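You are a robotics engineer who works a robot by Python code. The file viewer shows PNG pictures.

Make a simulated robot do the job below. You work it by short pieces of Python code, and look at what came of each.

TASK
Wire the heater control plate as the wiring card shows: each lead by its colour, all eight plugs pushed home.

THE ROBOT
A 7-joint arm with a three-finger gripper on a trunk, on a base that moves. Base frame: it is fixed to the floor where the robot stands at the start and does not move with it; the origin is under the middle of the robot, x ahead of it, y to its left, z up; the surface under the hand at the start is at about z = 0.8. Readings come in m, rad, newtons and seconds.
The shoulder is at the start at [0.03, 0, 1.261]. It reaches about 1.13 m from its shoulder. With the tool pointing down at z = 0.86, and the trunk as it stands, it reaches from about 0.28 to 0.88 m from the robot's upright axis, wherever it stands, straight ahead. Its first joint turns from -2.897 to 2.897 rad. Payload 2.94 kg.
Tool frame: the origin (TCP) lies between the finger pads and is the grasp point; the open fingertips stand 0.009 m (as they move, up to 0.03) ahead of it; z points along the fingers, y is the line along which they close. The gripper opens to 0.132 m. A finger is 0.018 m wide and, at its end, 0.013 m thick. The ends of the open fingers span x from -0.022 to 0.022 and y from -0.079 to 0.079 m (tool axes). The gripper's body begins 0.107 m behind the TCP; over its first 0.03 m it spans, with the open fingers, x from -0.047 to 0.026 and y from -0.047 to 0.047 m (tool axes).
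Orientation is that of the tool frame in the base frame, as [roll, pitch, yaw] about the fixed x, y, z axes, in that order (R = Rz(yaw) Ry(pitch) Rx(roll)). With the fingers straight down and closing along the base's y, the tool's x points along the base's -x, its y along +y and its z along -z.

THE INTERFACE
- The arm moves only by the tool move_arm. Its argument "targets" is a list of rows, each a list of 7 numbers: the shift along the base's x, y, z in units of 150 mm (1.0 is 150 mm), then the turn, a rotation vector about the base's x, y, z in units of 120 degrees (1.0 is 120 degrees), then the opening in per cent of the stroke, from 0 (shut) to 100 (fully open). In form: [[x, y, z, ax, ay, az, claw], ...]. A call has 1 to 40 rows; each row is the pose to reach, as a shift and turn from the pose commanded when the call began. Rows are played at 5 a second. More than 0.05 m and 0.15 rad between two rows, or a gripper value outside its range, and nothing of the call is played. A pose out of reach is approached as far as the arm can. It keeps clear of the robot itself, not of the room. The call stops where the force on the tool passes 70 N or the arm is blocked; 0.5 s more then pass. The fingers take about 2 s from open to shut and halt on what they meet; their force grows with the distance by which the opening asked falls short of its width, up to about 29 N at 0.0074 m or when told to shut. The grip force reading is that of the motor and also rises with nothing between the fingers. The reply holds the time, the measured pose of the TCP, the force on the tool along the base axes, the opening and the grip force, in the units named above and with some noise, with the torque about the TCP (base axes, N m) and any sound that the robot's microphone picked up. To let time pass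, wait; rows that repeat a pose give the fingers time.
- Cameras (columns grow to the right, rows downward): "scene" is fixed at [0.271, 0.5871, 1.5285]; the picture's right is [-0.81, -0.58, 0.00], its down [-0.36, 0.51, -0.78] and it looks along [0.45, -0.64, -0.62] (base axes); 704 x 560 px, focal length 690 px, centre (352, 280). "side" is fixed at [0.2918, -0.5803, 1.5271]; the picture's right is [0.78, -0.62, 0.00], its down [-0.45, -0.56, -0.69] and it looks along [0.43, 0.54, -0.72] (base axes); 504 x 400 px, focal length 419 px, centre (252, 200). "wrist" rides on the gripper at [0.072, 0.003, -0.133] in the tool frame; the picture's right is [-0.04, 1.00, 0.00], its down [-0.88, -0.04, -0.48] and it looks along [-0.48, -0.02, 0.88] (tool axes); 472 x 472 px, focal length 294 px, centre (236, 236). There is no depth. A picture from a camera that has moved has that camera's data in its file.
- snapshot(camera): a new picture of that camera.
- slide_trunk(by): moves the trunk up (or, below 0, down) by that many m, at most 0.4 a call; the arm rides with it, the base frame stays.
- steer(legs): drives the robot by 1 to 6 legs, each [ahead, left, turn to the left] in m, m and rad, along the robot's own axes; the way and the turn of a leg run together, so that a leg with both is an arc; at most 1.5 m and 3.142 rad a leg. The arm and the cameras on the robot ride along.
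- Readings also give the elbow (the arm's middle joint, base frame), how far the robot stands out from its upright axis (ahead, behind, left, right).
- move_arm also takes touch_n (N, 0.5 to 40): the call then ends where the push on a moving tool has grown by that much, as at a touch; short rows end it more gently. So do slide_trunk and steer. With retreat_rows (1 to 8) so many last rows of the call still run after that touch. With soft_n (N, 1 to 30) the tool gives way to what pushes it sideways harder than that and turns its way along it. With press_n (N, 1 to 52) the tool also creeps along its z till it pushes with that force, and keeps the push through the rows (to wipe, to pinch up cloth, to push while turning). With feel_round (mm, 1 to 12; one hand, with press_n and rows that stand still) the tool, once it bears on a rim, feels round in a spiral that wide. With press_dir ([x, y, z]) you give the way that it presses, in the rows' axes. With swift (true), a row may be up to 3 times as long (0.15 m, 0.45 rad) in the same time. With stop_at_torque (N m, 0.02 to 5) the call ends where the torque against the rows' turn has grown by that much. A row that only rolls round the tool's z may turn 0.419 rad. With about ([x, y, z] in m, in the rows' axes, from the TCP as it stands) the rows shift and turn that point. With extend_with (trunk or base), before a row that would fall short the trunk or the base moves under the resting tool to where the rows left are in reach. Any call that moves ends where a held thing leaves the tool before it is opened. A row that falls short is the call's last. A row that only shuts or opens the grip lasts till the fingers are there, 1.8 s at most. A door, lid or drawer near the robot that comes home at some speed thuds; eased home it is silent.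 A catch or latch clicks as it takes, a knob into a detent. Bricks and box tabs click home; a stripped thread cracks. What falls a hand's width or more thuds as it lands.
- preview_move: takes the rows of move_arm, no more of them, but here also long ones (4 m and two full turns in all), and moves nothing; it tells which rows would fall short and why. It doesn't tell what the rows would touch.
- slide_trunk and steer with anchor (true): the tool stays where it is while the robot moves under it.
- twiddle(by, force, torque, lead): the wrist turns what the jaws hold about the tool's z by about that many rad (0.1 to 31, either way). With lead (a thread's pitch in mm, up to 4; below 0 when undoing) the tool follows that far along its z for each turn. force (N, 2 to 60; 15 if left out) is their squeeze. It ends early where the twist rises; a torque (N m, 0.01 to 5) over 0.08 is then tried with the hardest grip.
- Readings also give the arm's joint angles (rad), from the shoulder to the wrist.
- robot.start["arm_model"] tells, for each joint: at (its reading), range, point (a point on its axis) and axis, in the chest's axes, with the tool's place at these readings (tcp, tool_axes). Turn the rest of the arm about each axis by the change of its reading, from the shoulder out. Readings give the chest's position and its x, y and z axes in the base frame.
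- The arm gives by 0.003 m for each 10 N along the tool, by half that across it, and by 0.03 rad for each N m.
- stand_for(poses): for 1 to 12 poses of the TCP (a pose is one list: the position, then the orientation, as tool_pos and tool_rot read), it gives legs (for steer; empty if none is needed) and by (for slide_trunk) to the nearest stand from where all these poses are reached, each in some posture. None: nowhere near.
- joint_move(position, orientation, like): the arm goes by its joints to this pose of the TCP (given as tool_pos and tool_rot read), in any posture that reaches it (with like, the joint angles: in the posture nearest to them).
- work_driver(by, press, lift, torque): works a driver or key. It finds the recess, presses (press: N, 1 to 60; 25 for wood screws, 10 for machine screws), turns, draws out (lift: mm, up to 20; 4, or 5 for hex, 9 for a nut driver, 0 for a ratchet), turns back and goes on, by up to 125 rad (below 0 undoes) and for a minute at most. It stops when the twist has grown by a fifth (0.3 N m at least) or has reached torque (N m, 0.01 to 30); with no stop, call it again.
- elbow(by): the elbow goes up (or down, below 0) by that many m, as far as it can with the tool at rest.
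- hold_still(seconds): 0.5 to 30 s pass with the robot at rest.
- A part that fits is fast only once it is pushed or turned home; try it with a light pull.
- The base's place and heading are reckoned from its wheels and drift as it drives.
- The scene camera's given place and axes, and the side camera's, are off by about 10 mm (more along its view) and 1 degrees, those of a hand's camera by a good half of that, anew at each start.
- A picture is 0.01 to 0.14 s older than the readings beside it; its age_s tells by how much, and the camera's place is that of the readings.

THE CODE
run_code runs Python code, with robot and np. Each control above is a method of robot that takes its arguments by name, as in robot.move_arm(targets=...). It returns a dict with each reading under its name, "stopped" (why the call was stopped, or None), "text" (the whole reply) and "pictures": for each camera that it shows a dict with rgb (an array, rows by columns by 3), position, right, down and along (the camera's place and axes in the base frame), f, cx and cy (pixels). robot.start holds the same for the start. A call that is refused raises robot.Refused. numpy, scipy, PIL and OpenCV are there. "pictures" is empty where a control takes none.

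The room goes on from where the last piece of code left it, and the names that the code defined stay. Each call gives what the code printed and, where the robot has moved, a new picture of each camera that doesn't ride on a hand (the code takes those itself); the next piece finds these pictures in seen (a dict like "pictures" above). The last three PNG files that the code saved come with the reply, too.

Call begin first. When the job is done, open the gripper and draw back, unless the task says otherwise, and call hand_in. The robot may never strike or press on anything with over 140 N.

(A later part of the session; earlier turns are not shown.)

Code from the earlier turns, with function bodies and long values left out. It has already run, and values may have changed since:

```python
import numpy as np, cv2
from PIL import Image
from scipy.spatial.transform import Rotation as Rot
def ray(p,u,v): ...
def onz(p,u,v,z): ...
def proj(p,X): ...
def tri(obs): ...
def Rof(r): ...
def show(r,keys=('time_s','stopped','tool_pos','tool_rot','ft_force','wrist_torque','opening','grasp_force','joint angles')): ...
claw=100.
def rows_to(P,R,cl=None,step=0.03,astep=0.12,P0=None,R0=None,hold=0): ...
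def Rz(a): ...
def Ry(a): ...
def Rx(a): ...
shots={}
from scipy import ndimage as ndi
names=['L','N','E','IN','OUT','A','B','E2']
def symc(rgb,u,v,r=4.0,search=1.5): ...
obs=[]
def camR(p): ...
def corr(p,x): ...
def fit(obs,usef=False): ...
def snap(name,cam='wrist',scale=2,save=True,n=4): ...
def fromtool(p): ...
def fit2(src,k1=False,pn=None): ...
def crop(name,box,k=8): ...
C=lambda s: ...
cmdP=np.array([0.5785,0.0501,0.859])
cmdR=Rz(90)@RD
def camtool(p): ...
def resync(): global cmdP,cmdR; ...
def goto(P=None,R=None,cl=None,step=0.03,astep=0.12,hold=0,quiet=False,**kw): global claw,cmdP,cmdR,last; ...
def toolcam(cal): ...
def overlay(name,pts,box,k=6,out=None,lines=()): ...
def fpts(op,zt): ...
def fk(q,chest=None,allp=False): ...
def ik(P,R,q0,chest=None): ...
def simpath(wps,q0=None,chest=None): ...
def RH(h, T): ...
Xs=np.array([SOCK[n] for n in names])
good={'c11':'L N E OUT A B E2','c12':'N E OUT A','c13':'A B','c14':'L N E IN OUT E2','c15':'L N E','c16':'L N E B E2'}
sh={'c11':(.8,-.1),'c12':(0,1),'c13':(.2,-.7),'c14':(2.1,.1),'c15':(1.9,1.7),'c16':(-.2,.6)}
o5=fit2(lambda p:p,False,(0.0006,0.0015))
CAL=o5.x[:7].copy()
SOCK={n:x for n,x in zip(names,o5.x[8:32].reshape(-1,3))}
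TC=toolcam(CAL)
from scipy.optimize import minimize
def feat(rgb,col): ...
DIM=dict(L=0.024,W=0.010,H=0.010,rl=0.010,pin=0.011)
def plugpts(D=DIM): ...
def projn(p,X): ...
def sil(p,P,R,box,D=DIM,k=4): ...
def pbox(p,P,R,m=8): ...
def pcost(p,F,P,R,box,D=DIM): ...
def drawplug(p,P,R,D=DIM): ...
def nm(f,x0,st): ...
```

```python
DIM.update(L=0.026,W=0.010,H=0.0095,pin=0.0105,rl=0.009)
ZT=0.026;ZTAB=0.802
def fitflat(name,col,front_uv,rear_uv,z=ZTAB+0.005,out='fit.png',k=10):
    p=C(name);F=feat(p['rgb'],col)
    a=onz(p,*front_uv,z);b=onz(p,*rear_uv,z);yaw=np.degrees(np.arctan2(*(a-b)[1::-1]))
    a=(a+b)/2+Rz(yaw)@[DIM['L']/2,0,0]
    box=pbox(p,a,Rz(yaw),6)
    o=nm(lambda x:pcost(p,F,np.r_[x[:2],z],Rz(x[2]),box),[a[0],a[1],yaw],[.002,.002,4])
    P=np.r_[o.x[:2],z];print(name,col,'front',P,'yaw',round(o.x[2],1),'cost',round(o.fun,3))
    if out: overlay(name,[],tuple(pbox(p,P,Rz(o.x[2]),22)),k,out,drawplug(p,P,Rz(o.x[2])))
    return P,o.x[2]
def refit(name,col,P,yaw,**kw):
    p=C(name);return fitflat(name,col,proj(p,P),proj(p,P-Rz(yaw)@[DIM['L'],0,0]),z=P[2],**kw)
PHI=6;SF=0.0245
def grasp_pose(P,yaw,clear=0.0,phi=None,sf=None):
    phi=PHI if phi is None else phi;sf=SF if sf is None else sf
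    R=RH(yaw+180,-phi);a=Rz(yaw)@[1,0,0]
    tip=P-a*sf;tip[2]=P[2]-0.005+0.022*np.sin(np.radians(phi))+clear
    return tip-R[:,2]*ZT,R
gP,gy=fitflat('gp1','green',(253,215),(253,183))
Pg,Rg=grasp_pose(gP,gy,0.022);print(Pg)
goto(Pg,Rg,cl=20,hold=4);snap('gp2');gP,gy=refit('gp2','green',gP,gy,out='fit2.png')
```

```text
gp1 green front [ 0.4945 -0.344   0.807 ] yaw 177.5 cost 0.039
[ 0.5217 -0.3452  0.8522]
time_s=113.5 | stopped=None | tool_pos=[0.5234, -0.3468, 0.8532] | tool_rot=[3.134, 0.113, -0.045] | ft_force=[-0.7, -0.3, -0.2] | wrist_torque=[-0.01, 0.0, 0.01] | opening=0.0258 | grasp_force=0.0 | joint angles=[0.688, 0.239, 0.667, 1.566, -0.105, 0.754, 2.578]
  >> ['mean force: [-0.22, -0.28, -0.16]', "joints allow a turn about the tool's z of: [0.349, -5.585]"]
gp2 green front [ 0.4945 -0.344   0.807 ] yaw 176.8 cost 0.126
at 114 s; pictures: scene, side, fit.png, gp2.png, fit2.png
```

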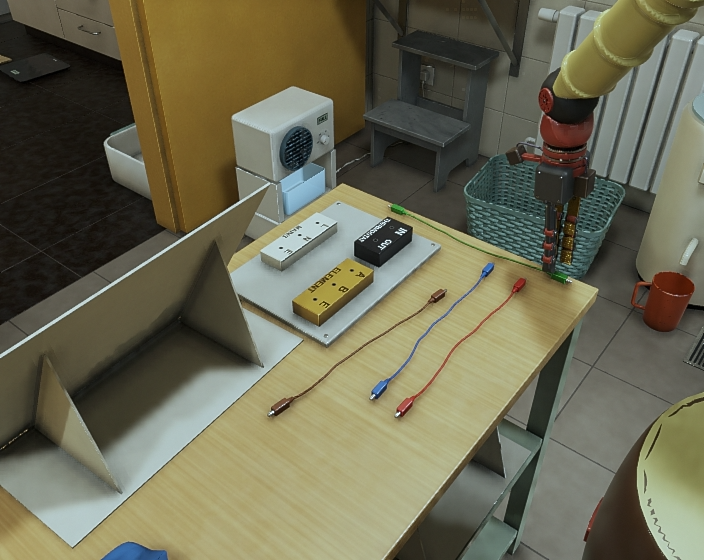

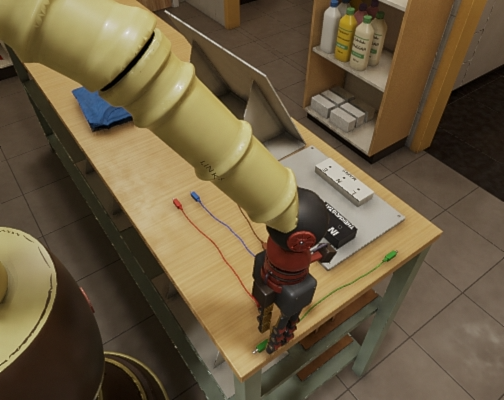

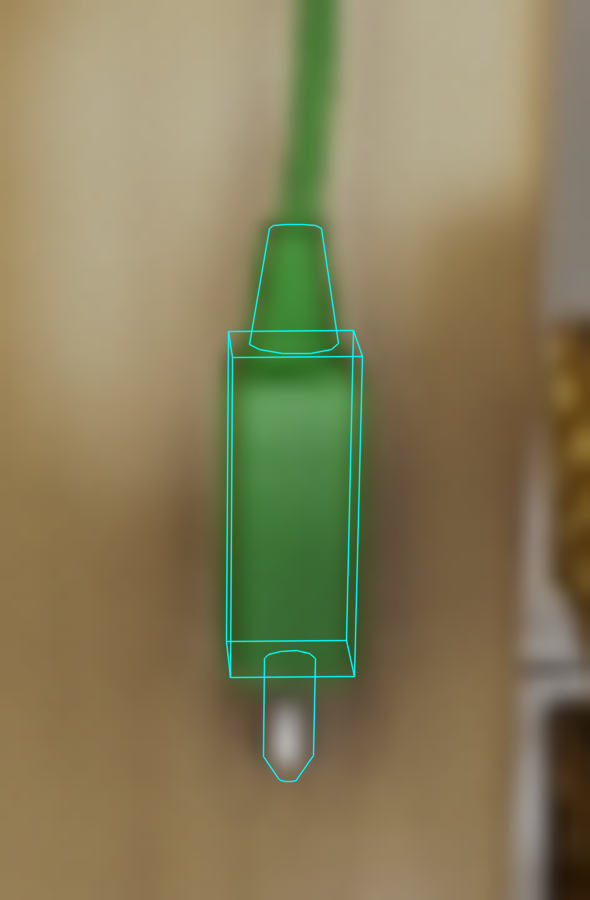

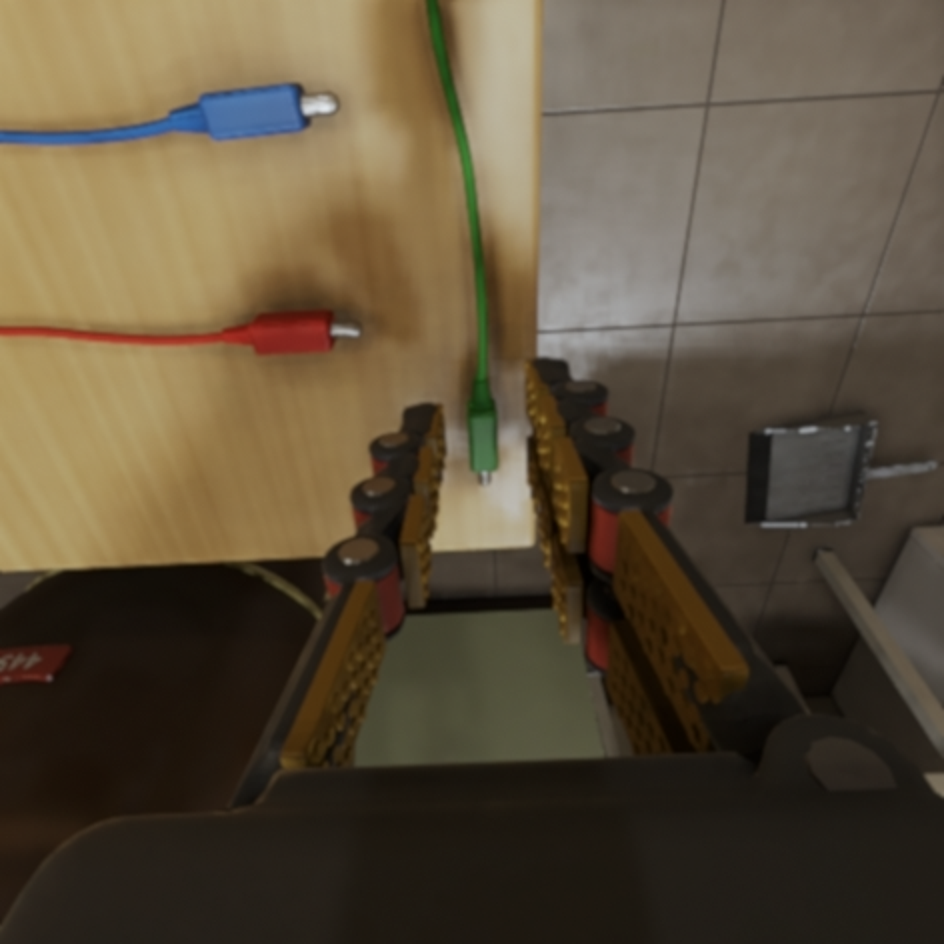

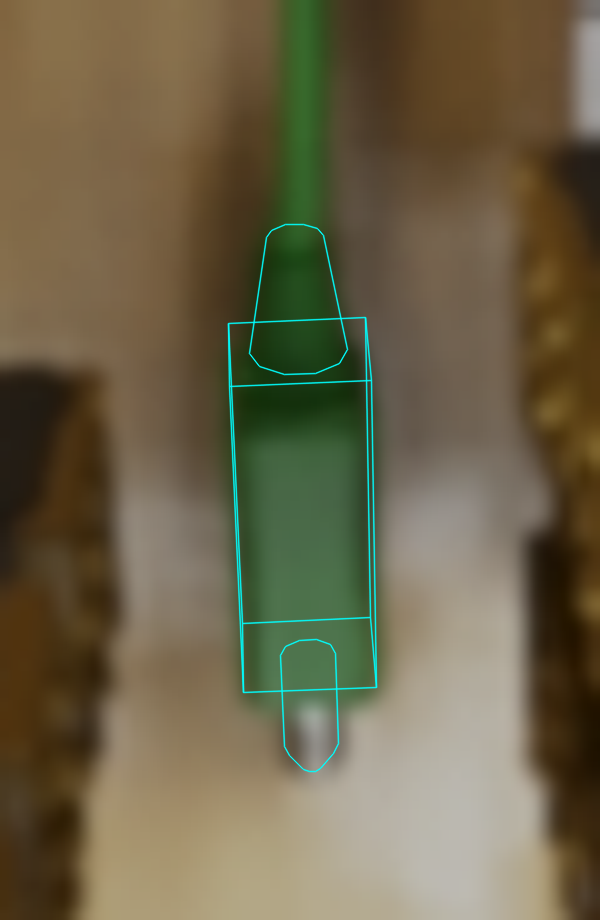

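```python
DIM.update(L=0.024,pin=0.0105,rl=0.010)
def normF(p,F,P,R,box):
    m=sil(p,P,R,box);f=F[box[1]:box[3],box[0]:box[2]]
    fg=np.percentile(f[m>0.9],40);bg=np.median(f[m<0.02]);return np.clip((F-bg)/(fg-bg),0.15,0.95)
def fitflat(name,col,front_uv,rear_uv,z=ZTAB+0.005,out='fit.png',k=10):
    p=C(name);F0=feat(p['rgb'],col)
    a=onz(p,*front_uv,z);b=onz(p,*rear_uv,z);yaw=np.degrees(np.arctan2(*(a-b)[1::-1]))
    a=(a+b)/2+Rz(yaw)@[DIM['L']/2,0,0]
    for it in range(2):
        box=pbox(p,a,Rz(yaw),6);F=normF(p,F0,a,Rz(yaw),box)
        o=nm(lambda x:pcost(p,F,np.r_[x[:2],z],Rz(x[2]),box),[a[0],a[1],yaw],[.002,.002,4])
        a=np.r_[o.x[:2],z];yaw=o.x[2]
    print(name,col,'front',a,'yaw',round(yaw,1),'cost',round(o.fun,3))
    if out: overlay(name,[],tuple(pbox(p,a,Rz(yaw),22)),k,out,drawplug(p,a,Rz(yaw)))
    return a,yaw
refit('gp1','green',gP,gy,out=None);gP,gy=refit('gp2','green',gP,gy,out='fit2.png')
Pg,Rg=grasp_pose(gP,gy,0.008);print(Pg)
goto(Pg,Rg,cl=14,hold=3)
goto(Pg-[0,0,0.012],step=0.001,touch_n=2.5)
snap('gp3')
```

```text
gp1 green front [ 0.4948 -0.3442  0.807 ] yaw 177.8 cost 0.031
gp2 green front [ 0.4942 -0.344   0.807 ] yaw 177.1 cost 0.061
[ 0.5214 -0.3454  0.8382]
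time_s=114.4 | stopped=None | tool_pos=[0.523, -0.3456, 0.8388] | tool_rot=[3.135, 0.112, -0.052] | ft_force=[0.3, 0.2, 0.3] | wrist_torque=[0.0, -0.02, -0.03] | opening=0.0182 | grasp_force=0.0 | joint angles=[0.689, 0.258, 0.679, 1.559, -0.105, 0.731, 2.587]
  >> ['mean force: [0.08, -0.16, -0.68]', "joints allow a turn about the tool's z of: [0.349, -5.585]"]
RESYNC off 0.0046
time_s=117.1 | stopped=stopped in row 11: the force on the tool changed by as much as was asked; the commanded pose now lies on the row's line, as far along as the tool got | tool_pos=[0.523, -0.3452, 0.8305] | tool_rot=[3.136, 0.111, -0.051] | ft_force=[-0.3, 0.1, 0.2] | wrist_torque=[0.01, 0.01, -0.04] | opening=0.0182 | grasp_force=0.0 | joint angles=[0.689, 0.269, 0.684, 1.555, -0.106, 0.719, 2.59]
  >> ["joints allow a turn about the tool's z of: [0.349, -5.585]", "stopped in row 11: the force on the tool changed by as much as was asked; the commanded pose now lies on the row's line, as far along as the tool got"]
at 117 s; pictures: scene, side, fit2.png, gp3.png
```

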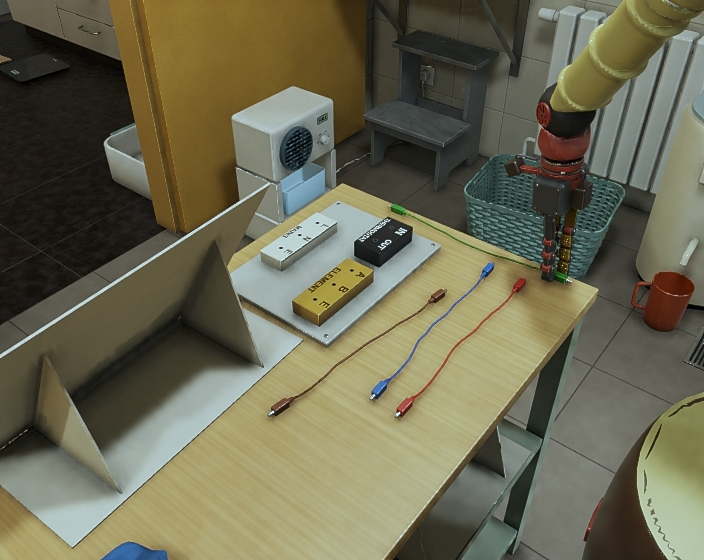

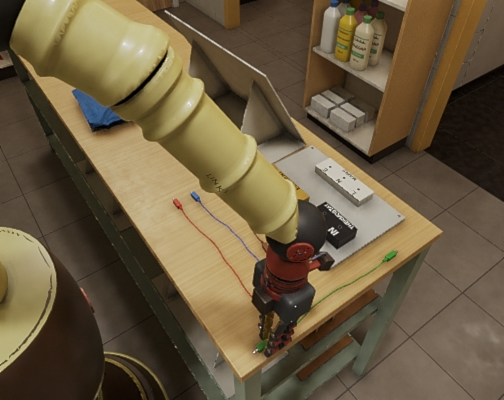

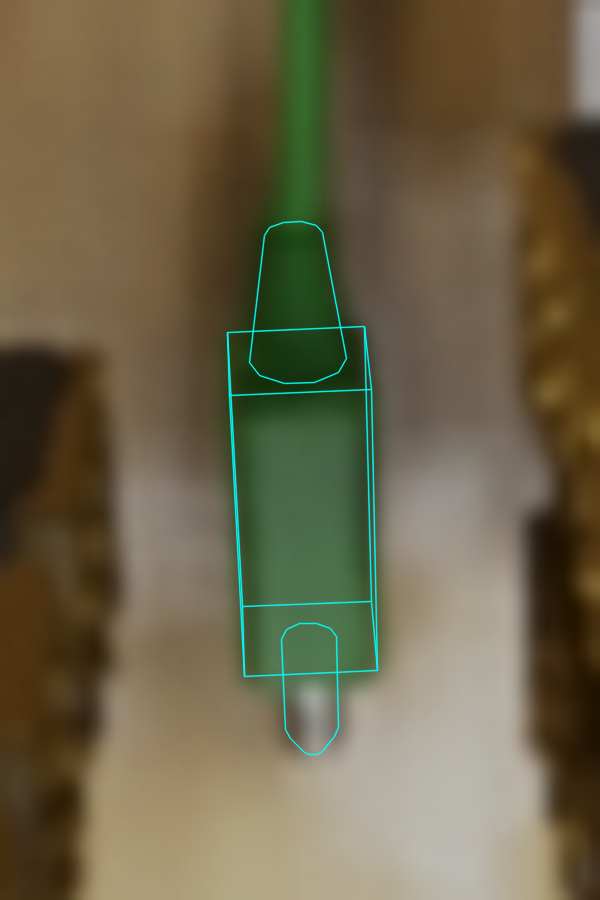

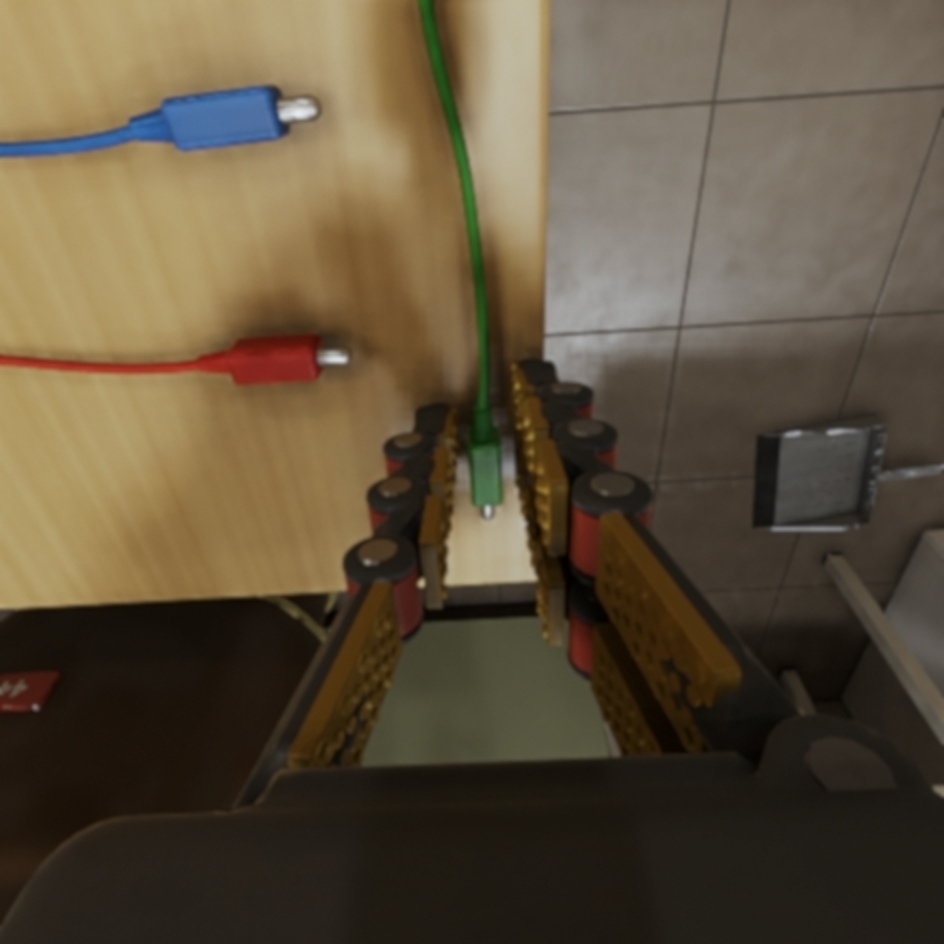

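```python
print(cmdP)
goto(cmdP-[0,0,0.0005],cl=4.5,hold=4);snap('gp4',save=False)
goto(cmdP,cl=0,hold=3);snap('gp5',save=False)
goto(cmdP+[0.003,0,0.025],step=0.008,hold=2);snap('gp6',save=False)
def strip(ns,box,k,out='strip.png'):
    ims=[crop(n,box,k) for n in ns];W=Image.new('RGB',(sum(i.width for i in ims),ims[0].height))
    [W.paste(i,(ims[0].width*j,0)) for j,i in enumerate(ims)];W.save(out)
strip(['gp4','gp5','gp6'],(208,165,280,285),8)
def zoom(cam,X,r=60,k=7,out=None,n=4):
    p=snap('_'+cam,cam,save=False,n=n);u,v=proj(p,X);im=Image.fromarray(p['rgb']).crop((int(u-r),int(v-r),int(u+r),int(v+r))).resize((2*r*k,2*r*k),Image.BICUBIC)
    if out: im.save(out)
    return im
def zooms(X=None,r=60,out='zooms.png'):
    X=cmdP+cmdR[:,2]*0.02 if X is None else X
    a=zoom('scene',X,r,max(1,480//r));b=zoom('side',X,int(r*2/3),max(1,720//r));W=Image.new('RGB',(a.width+b.width,max(a.height,b.height)));W.paste(a,(0,0));W.paste(b,(a.width,0));W.save(out)
zooms()
```

```text
[ 0.5224 -0.3458  0.8315]
time_s=118.8 | stopped=None | tool_pos=[0.5226, -0.3455, 0.8302] | tool_rot=[-3.141, 0.108, -0.049] | ft_force=[0.0, -0.2, -0.3] | wrist_torque=[0.0, 0.01, -0.01] | opening=0.0112 | grasp_force=15.5 | joint angles=[0.695, 0.269, 0.684, 1.555, -0.094, 0.719, 2.574]
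  >> ['mean force: [0.15, 0.14, -0.17]', "joints allow a turn about the tool's z of: [0.349, -5.585]"]
time_s=120.2 | stopped=None | tool_pos=[0.5229, -0.3456, 0.8304] | tool_rot=[-3.14, 0.109, -0.05] | ft_force=[0.6, -0.6, 0.1] | wrist_torque=[0.01, -0.01, -0.01] | opening=0.0107 | grasp_force=27.3 | joint angles=[0.695, 0.271, 0.682, 1.553, -0.094, 0.721, 2.574]
  >> ['mean force: [0.11, -0.21, -0.12]', "joints allow a turn about the tool's z of: [0.349, -5.585]"]
time_s=121.5 | stopped=None | tool_pos=[0.5247, -0.3458, 0.8561] | tool_rot=[-3.138, 0.109, -0.05] | ft_force=[0.5, 0.0, -0.5] | wrist_torque=[0.0, 0.0, 0.03] | opening=0.0107 | grasp_force=27.1 | joint angles=[0.691, 0.241, 0.661, 1.56, -0.089, 0.764, 2.571]
  >> ['mean force: [-0.24, 0.45, 0.05]', "joints allow a turn about the tool's z of: [0.349, -5.585]"]
at 122 s; pictures: scene, side, strip.png, zooms.png
```

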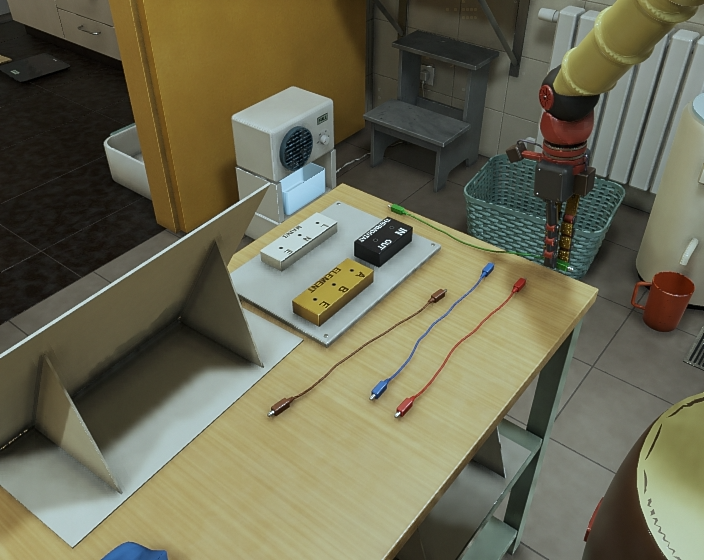

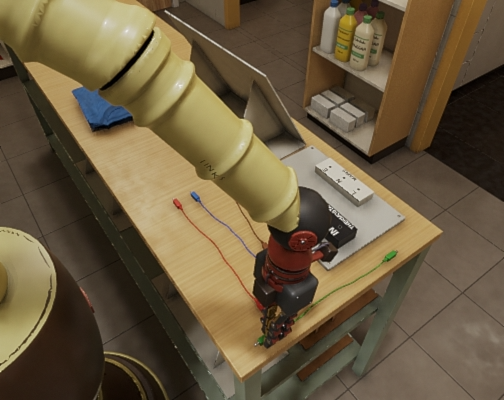

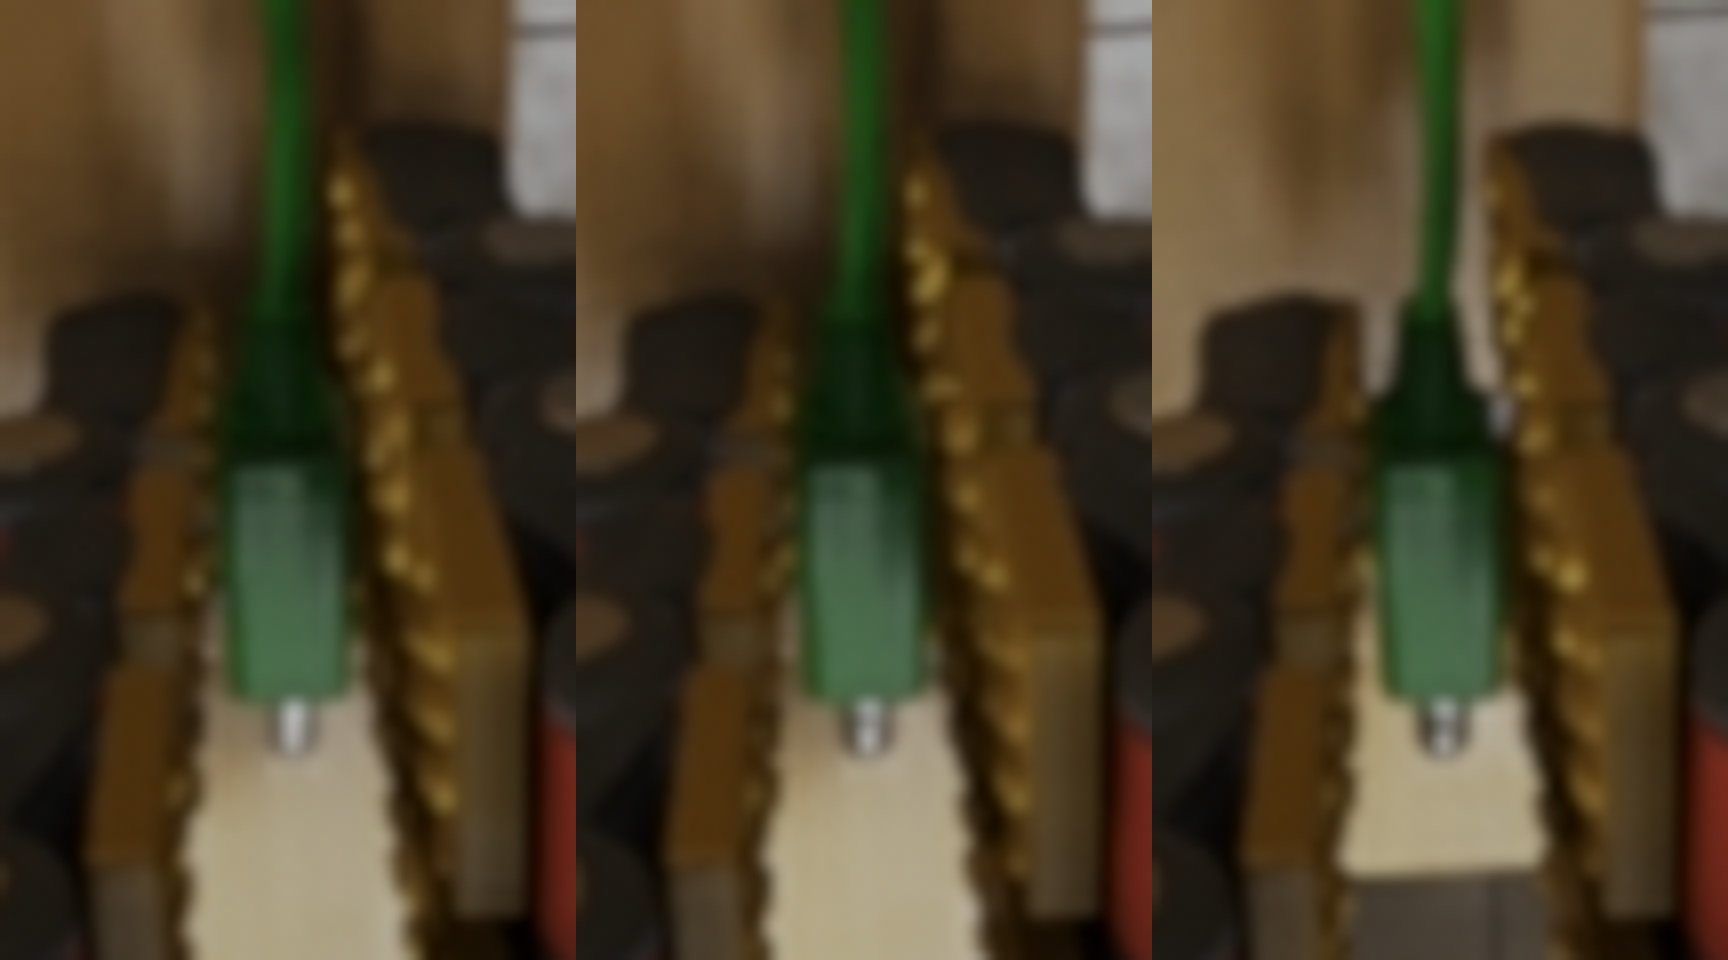

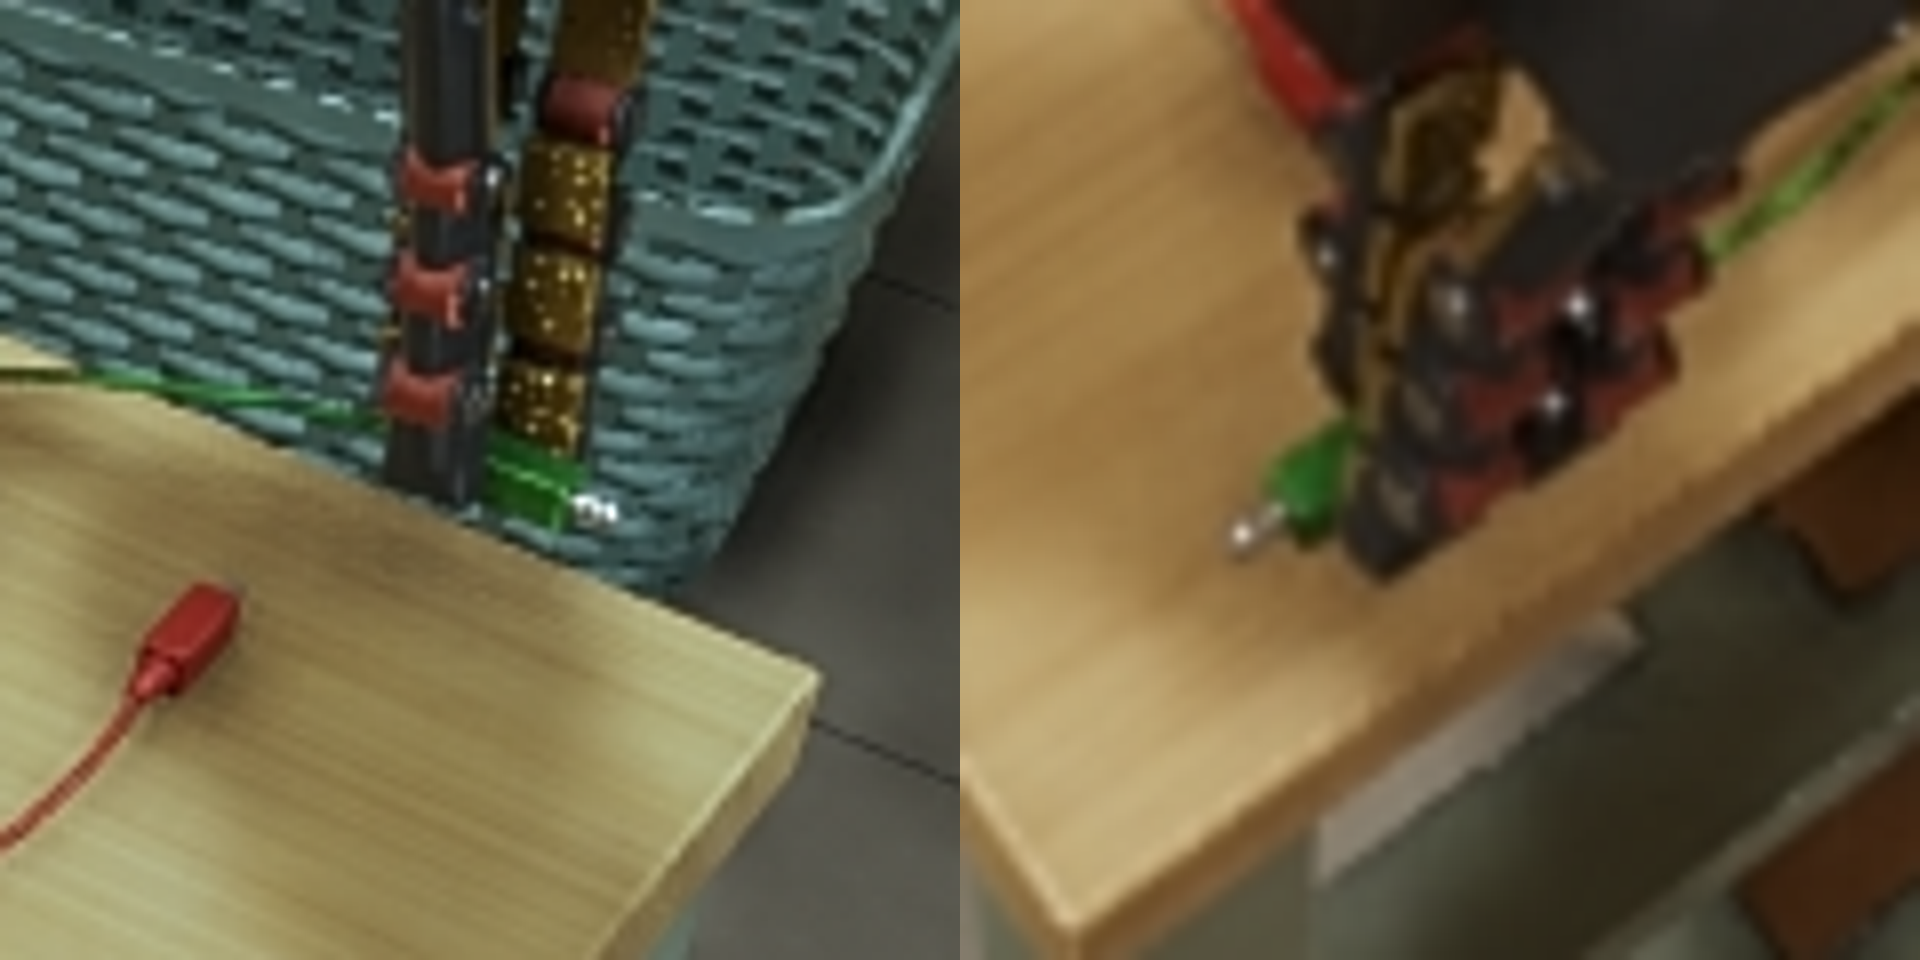

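```python
def inhand_from_table(name,P,yaw):
    p=shots[name];tp,tR=camtool(p);return tR.T@(P-tp),tR.T@Rz(yaw)
def showhand(name,hp,hR,out='hand.png',k=10):
    overlay(name,[],(215,185,275,285),k,out,drawplug(TC,hp,hR))
P2,y2=refit('gp5','green',gP,gy,out=None)
hp,hR=inhand_from_table('gp5',P2,y2);print(hp,hR)
showhand('gp6',hp,hR)
goto([0.60,-0.335,0.98],RH(0,-3),quiet=True)
goto([0.70,-0.32,1.10],RH(0,0),quiet=True)
goto([0.72,-0.31,1.22],RH(5,0),hold=3)
```

```text
gp5 green front [ 0.4946 -0.3441  0.807 ] yaw 176.3 cost 0.099
[-0.0253 -0.0004  0.0266] [[-0.9941 -0.0125 -0.1075]
 [-0.0125  0.9999 -0.0015]
 [ 0.1076 -0.0002 -0.9942]]
time_s=126.5 | stopped=None | tool_pos=[0.7218, -0.3096, 1.2193] | tool_rot=[-3.134, -0.001, 0.082] | ft_force=[0.0, -0.5, 0.5] | wrist_torque=[-0.02, -0.01, 0.03] | opening=0.0111 | grasp_force=26.2 | joint angles=[0.49, 0.401, 0.202, 1.002, 0.007, 1.534, 2.571]
  >> ['mean force: [-0.1, -0.04, 0.03]', "joints allow a turn about the tool's z of: [0.349, -5.585]"]
at 127 s; pictures: scene, side, hand.png
```

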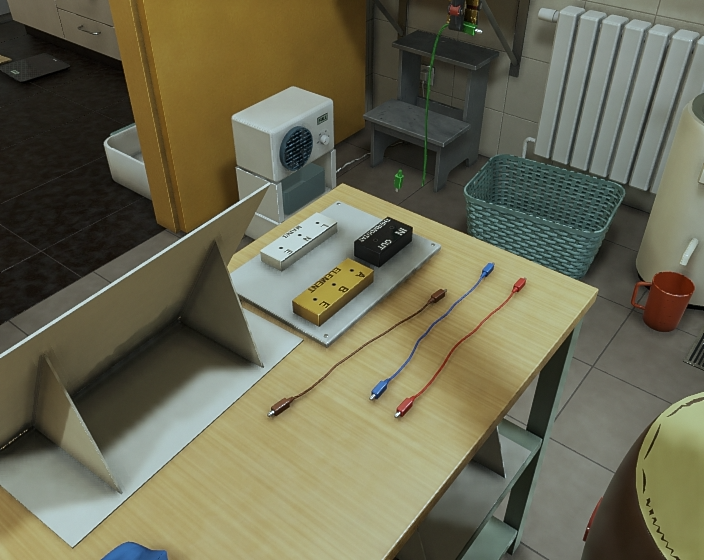

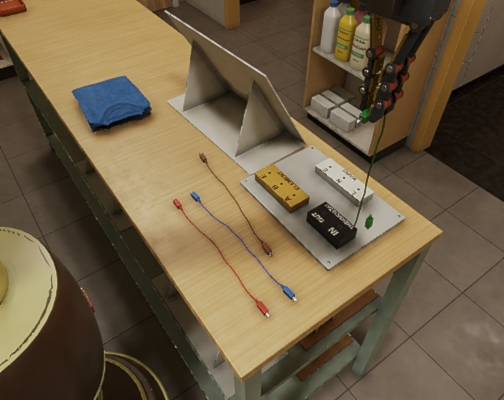

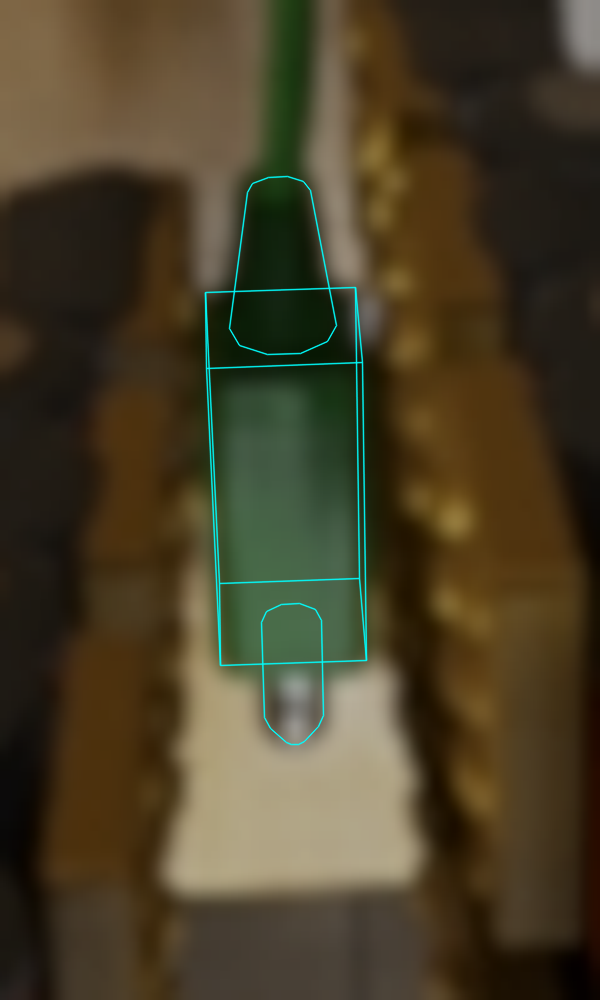

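```python
for i in range(3):
    last=robot.hold_still(seconds=1.5);snap('h%d'%i,'scene',save=False,n=1)
strip(['h0','h1','h2'],(370,0,510,240),4)
show(last)
```

```text
time_s=132.4 | stopped=None | tool_pos=[0.7218, -0.3096, 1.2192] | tool_rot=[-3.134, -0.001, 0.082] | ft_force=[-0.1, 0.1, -0.7] | wrist_torque=[0.01, 0.0, -0.01] | opening=0.0111 | grasp_force=26.7 | joint angles=[0.49, 0.401, 0.202, 1.002, 0.007, 1.534, 2.571]
  >> ['mean force: [0.22, 0.14, -0.39]']
at 132 s; pictures: scene, side, strip.png
```

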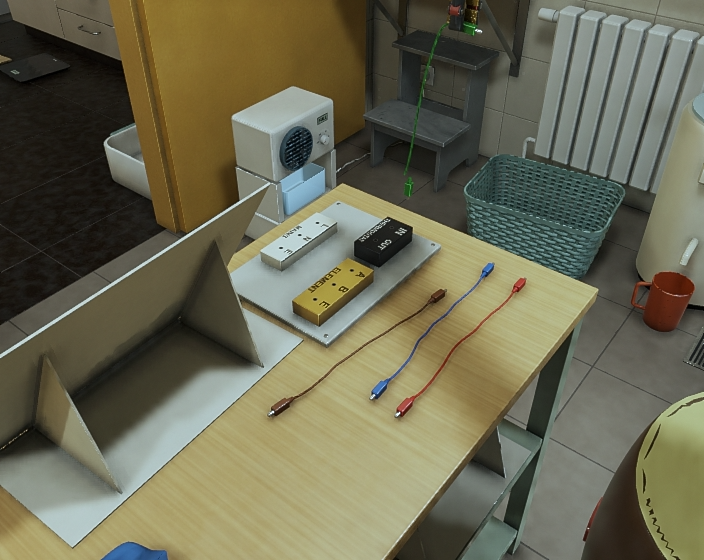

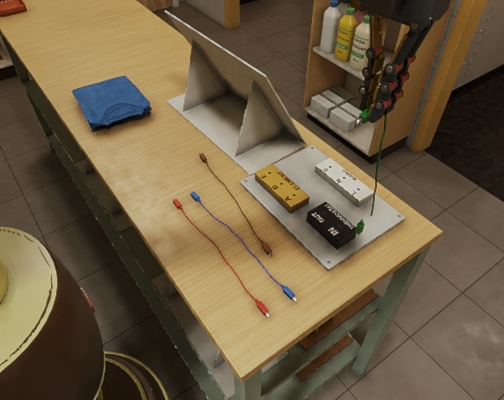

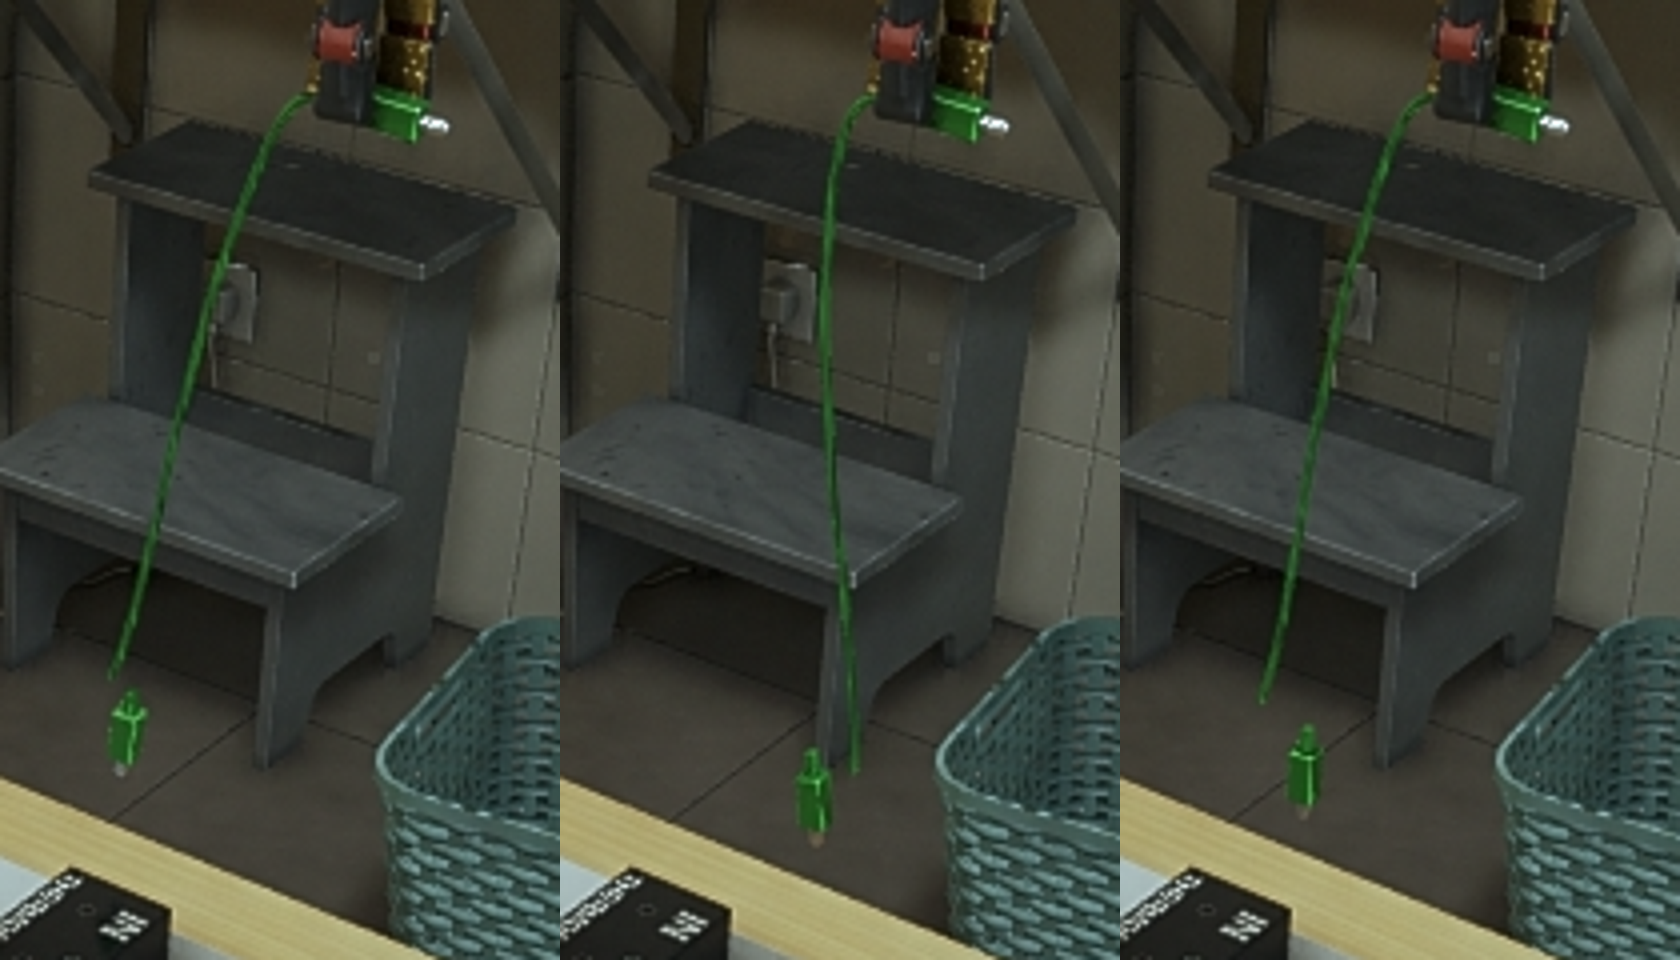

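```python
def glide(P,R=None,n=20,cl=None,quiet=False,hold=0,**kw):
    # eased move in n rows
    global last,claw,cmdP,cmdR
    P=np.array(P,float);R=cmdR if R is None else R
    d=P-cmdP;rv=Rot.from_matrix(R@cmdR.T).as_rotvec();c=claw if cl is None else cl
    s=(1-np.cos(np.pi*np.arange(1,n+1)/n))/2
    rows=[[float(x) for x in np.r_[d*k/0.15,rv*k/(2*np.pi/3),c]] for k in s];rows+=[rows[-1]]*hold
    last=robot.move_arm(targets=rows,**kw);claw=c;cmdP,cmdR=P.copy(),R.copy()
    off=np.linalg.norm(np.array(last['tool_pos'])-P)
    if last['stopped'] or off>0.006: resync();print('RESYNC off',round(off,4))
    if not quiet or last['stopped'] or off>0.006: show(last)
    return last
glide([0.58,-0.15,1.22],RH(30,0),20,quiet=True)
glide([0.56,0.14,1.20],RH(70,0),26)
last=robot.hold_still(seconds=3)
glide([0.565,0.13,1.13],RH(70,0),14)
```

```text
time_s=146.3 | stopped=None | tool_pos=[0.5609, 0.1415, 1.1994] | tool_rot=[-3.136, -0.002, 1.218] | ft_force=[0.2, 0.6, 0.0] | wrist_torque=[0.02, 0.03, 0.02] | opening=0.0111 | grasp_force=27.1 | joint angles=[-0.304, -0.187, 0.37, 1.632, 0.007, 1.328, 2.225]
  >> ["joints allow a turn about the tool's z of: [0.698, -5.236]"]
time_s=152.2 | stopped=None | tool_pos=[0.5663, 0.1293, 1.1312] | tool_rot=[-3.134, -0.002, 1.218] | ft_force=[0.3, 0.3, 0.5] | wrist_torque=[0.01, 0.03, 0.02] | opening=0.0111 | grasp_force=27.1 | joint angles=[-0.278, -0.187, 0.445, 1.712, 0.007, 1.173, 2.199]
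  >> ["joints allow a turn about the tool's z of: [0.698, -5.061]"]
at 152 s; pictures: scene, side
```

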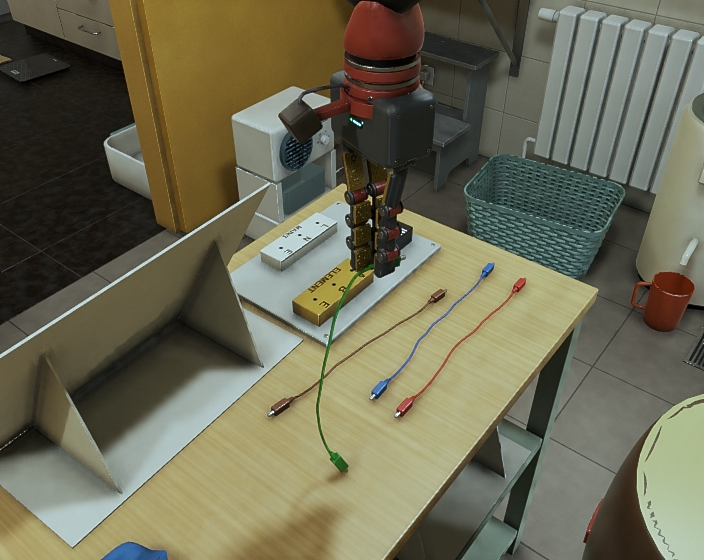

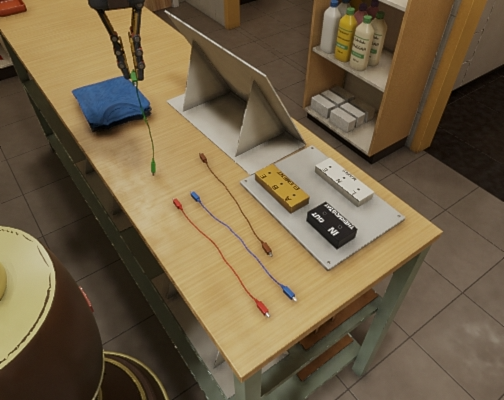

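```python
glide([0.65,-0.03,1.03],RH(40,10),22,quiet=True)
glide([0.70,-0.06,0.95],RH(22,84),30,hold=2)
snap('ga1')
```

```text
time_s=164.3 | stopped=None | tool_pos=[0.7019, -0.0595, 0.9497] | tool_rot=[-3.115, -1.464, 0.361] | ft_force=[0.0, -0.1, -0.5] | wrist_torque=[-0.01, -0.05, -0.01] | opening=0.0111 | grasp_force=27.5 | joint angles=[0.466, -0.41, 1.679, 1.401, 2.194, 1.171, 0.38]
  >> ['mean force: [-0.34, 0.0, 0.0]', "joints allow a turn about the tool's z of: [2.793, -3.316]"]
at 164 s; pictures: scene, side, ga1.png
```

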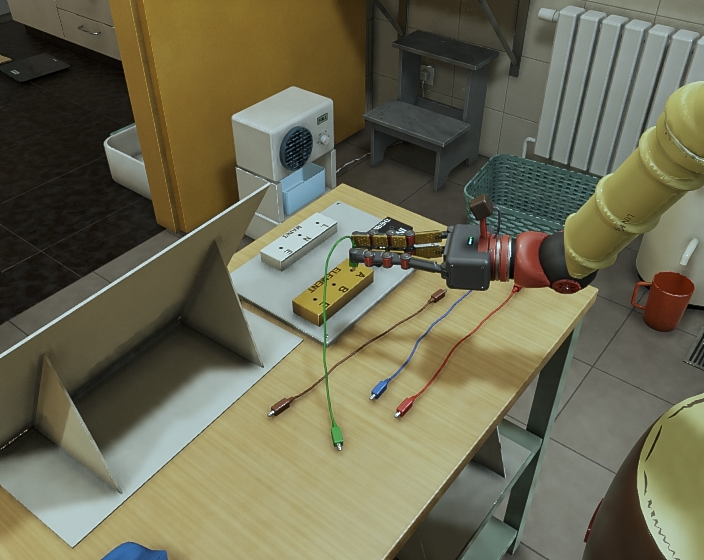

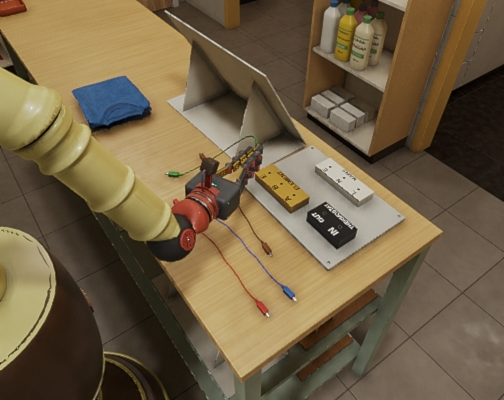

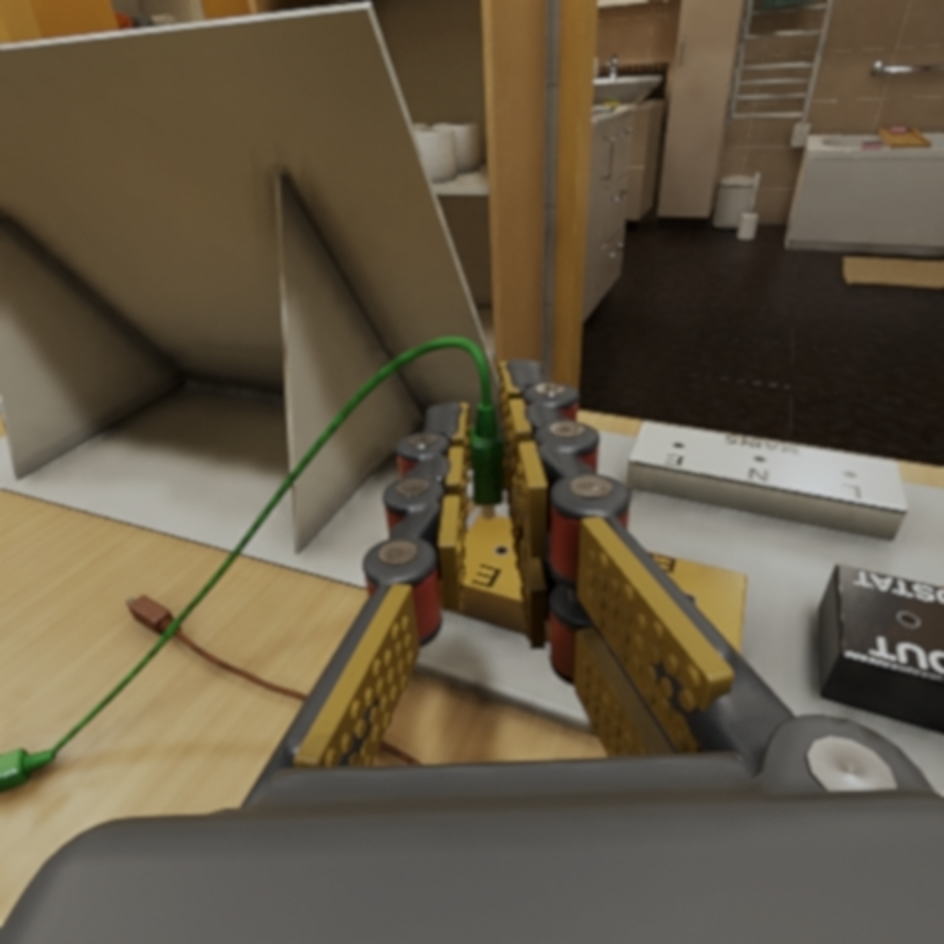

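```python
def sethand(hp_,ang):
    global hp,hR,TT
    a=np.array([-np.cos(np.radians(ang)),0,np.sin(np.radians(ang))]);hR=np.c_[a,[0,1,0],np.cross(a,[0,1,0])];hp=np.array(hp_);TT=90-ang
sethand([-0.0255,-0.0002,0.0266],6.2)
def tip_tool(): return hp+hR[:,0]*DIM['pin']
def ins_pose(s,h,height):
    R=RH(h,TT);return SOCK[s]+[0,0,height]-R@tip_tool(),R
def align(name,s,out='align.png',r=3.5):
    p=C(name);u,v=proj(p,SOCK[s]);g=p['rgb'].astype(float).mean(2)
    e,u2,v2=symc(p['rgb'],u,v,r=r,search=2.5)
    H=onz(p,u2,v2,SOCK[s][2]);tp,tR=camtool(shots[name]);tip=tp+tR@tip_tool()
    d=H-tip;hd=np.r_[tR[:2,2],0];hd/=np.linalg.norm(hd)
    print('hole px',np.round([u2,v2],1),'pred',np.round([u,v],1),'e',round(e,3),'| hole-tip',d*1000,'ahead',round(d@hd*1000,2),'left',round(d@np.cross([0,0,1],hd)*1000,2))
    a=overlay(name,[],(220,215,270,290),12);b=overlay(name,[(u2,v2),proj(p,np.r_[tip[:2],H[2]])],(220,215,270,290),12,None,drawplug(TC,hp,hR))
    Image.fromarray(np.concatenate([a,b],1)).save(out)
    return d
P,R=ins_pose('E2',22,0.010);print(P)
glide(P+[0,0,0.025],R,14,quiet=True)
glide(P,R,8,hold=3)
snap('ga2',save=False);d=align('ga2','E2');zooms(r=50)
```

```text
[ 0.761  -0.0409  0.8882]
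time_s=169.6 | stopped=None | tool_pos=[0.7614, -0.0415, 0.8874] | tool_rot=[-3.114, -1.463, 0.362] | ft_force=[0.6, 0.1, 0.1] | wrist_torque=[-0.01, 0.02, 0.0] | opening=0.0111 | grasp_force=26.8 | joint angles=[0.36, -0.106, 1.682, 1.138, 2.318, 1.164, 0.311]
  >> ['mean force: [0.28, -0.48, -0.2]', "joints allow a turn about the tool's z of: [2.793, -3.316]"]
hole px [245.5 270.9] pred [244.7 269.5] e 0.011 | hole-tip [-2.4899 -1.0442 -9.0156] ahead -2.7 left -0.03
at 170 s; pictures: scene, side, align.png, zooms.png
```

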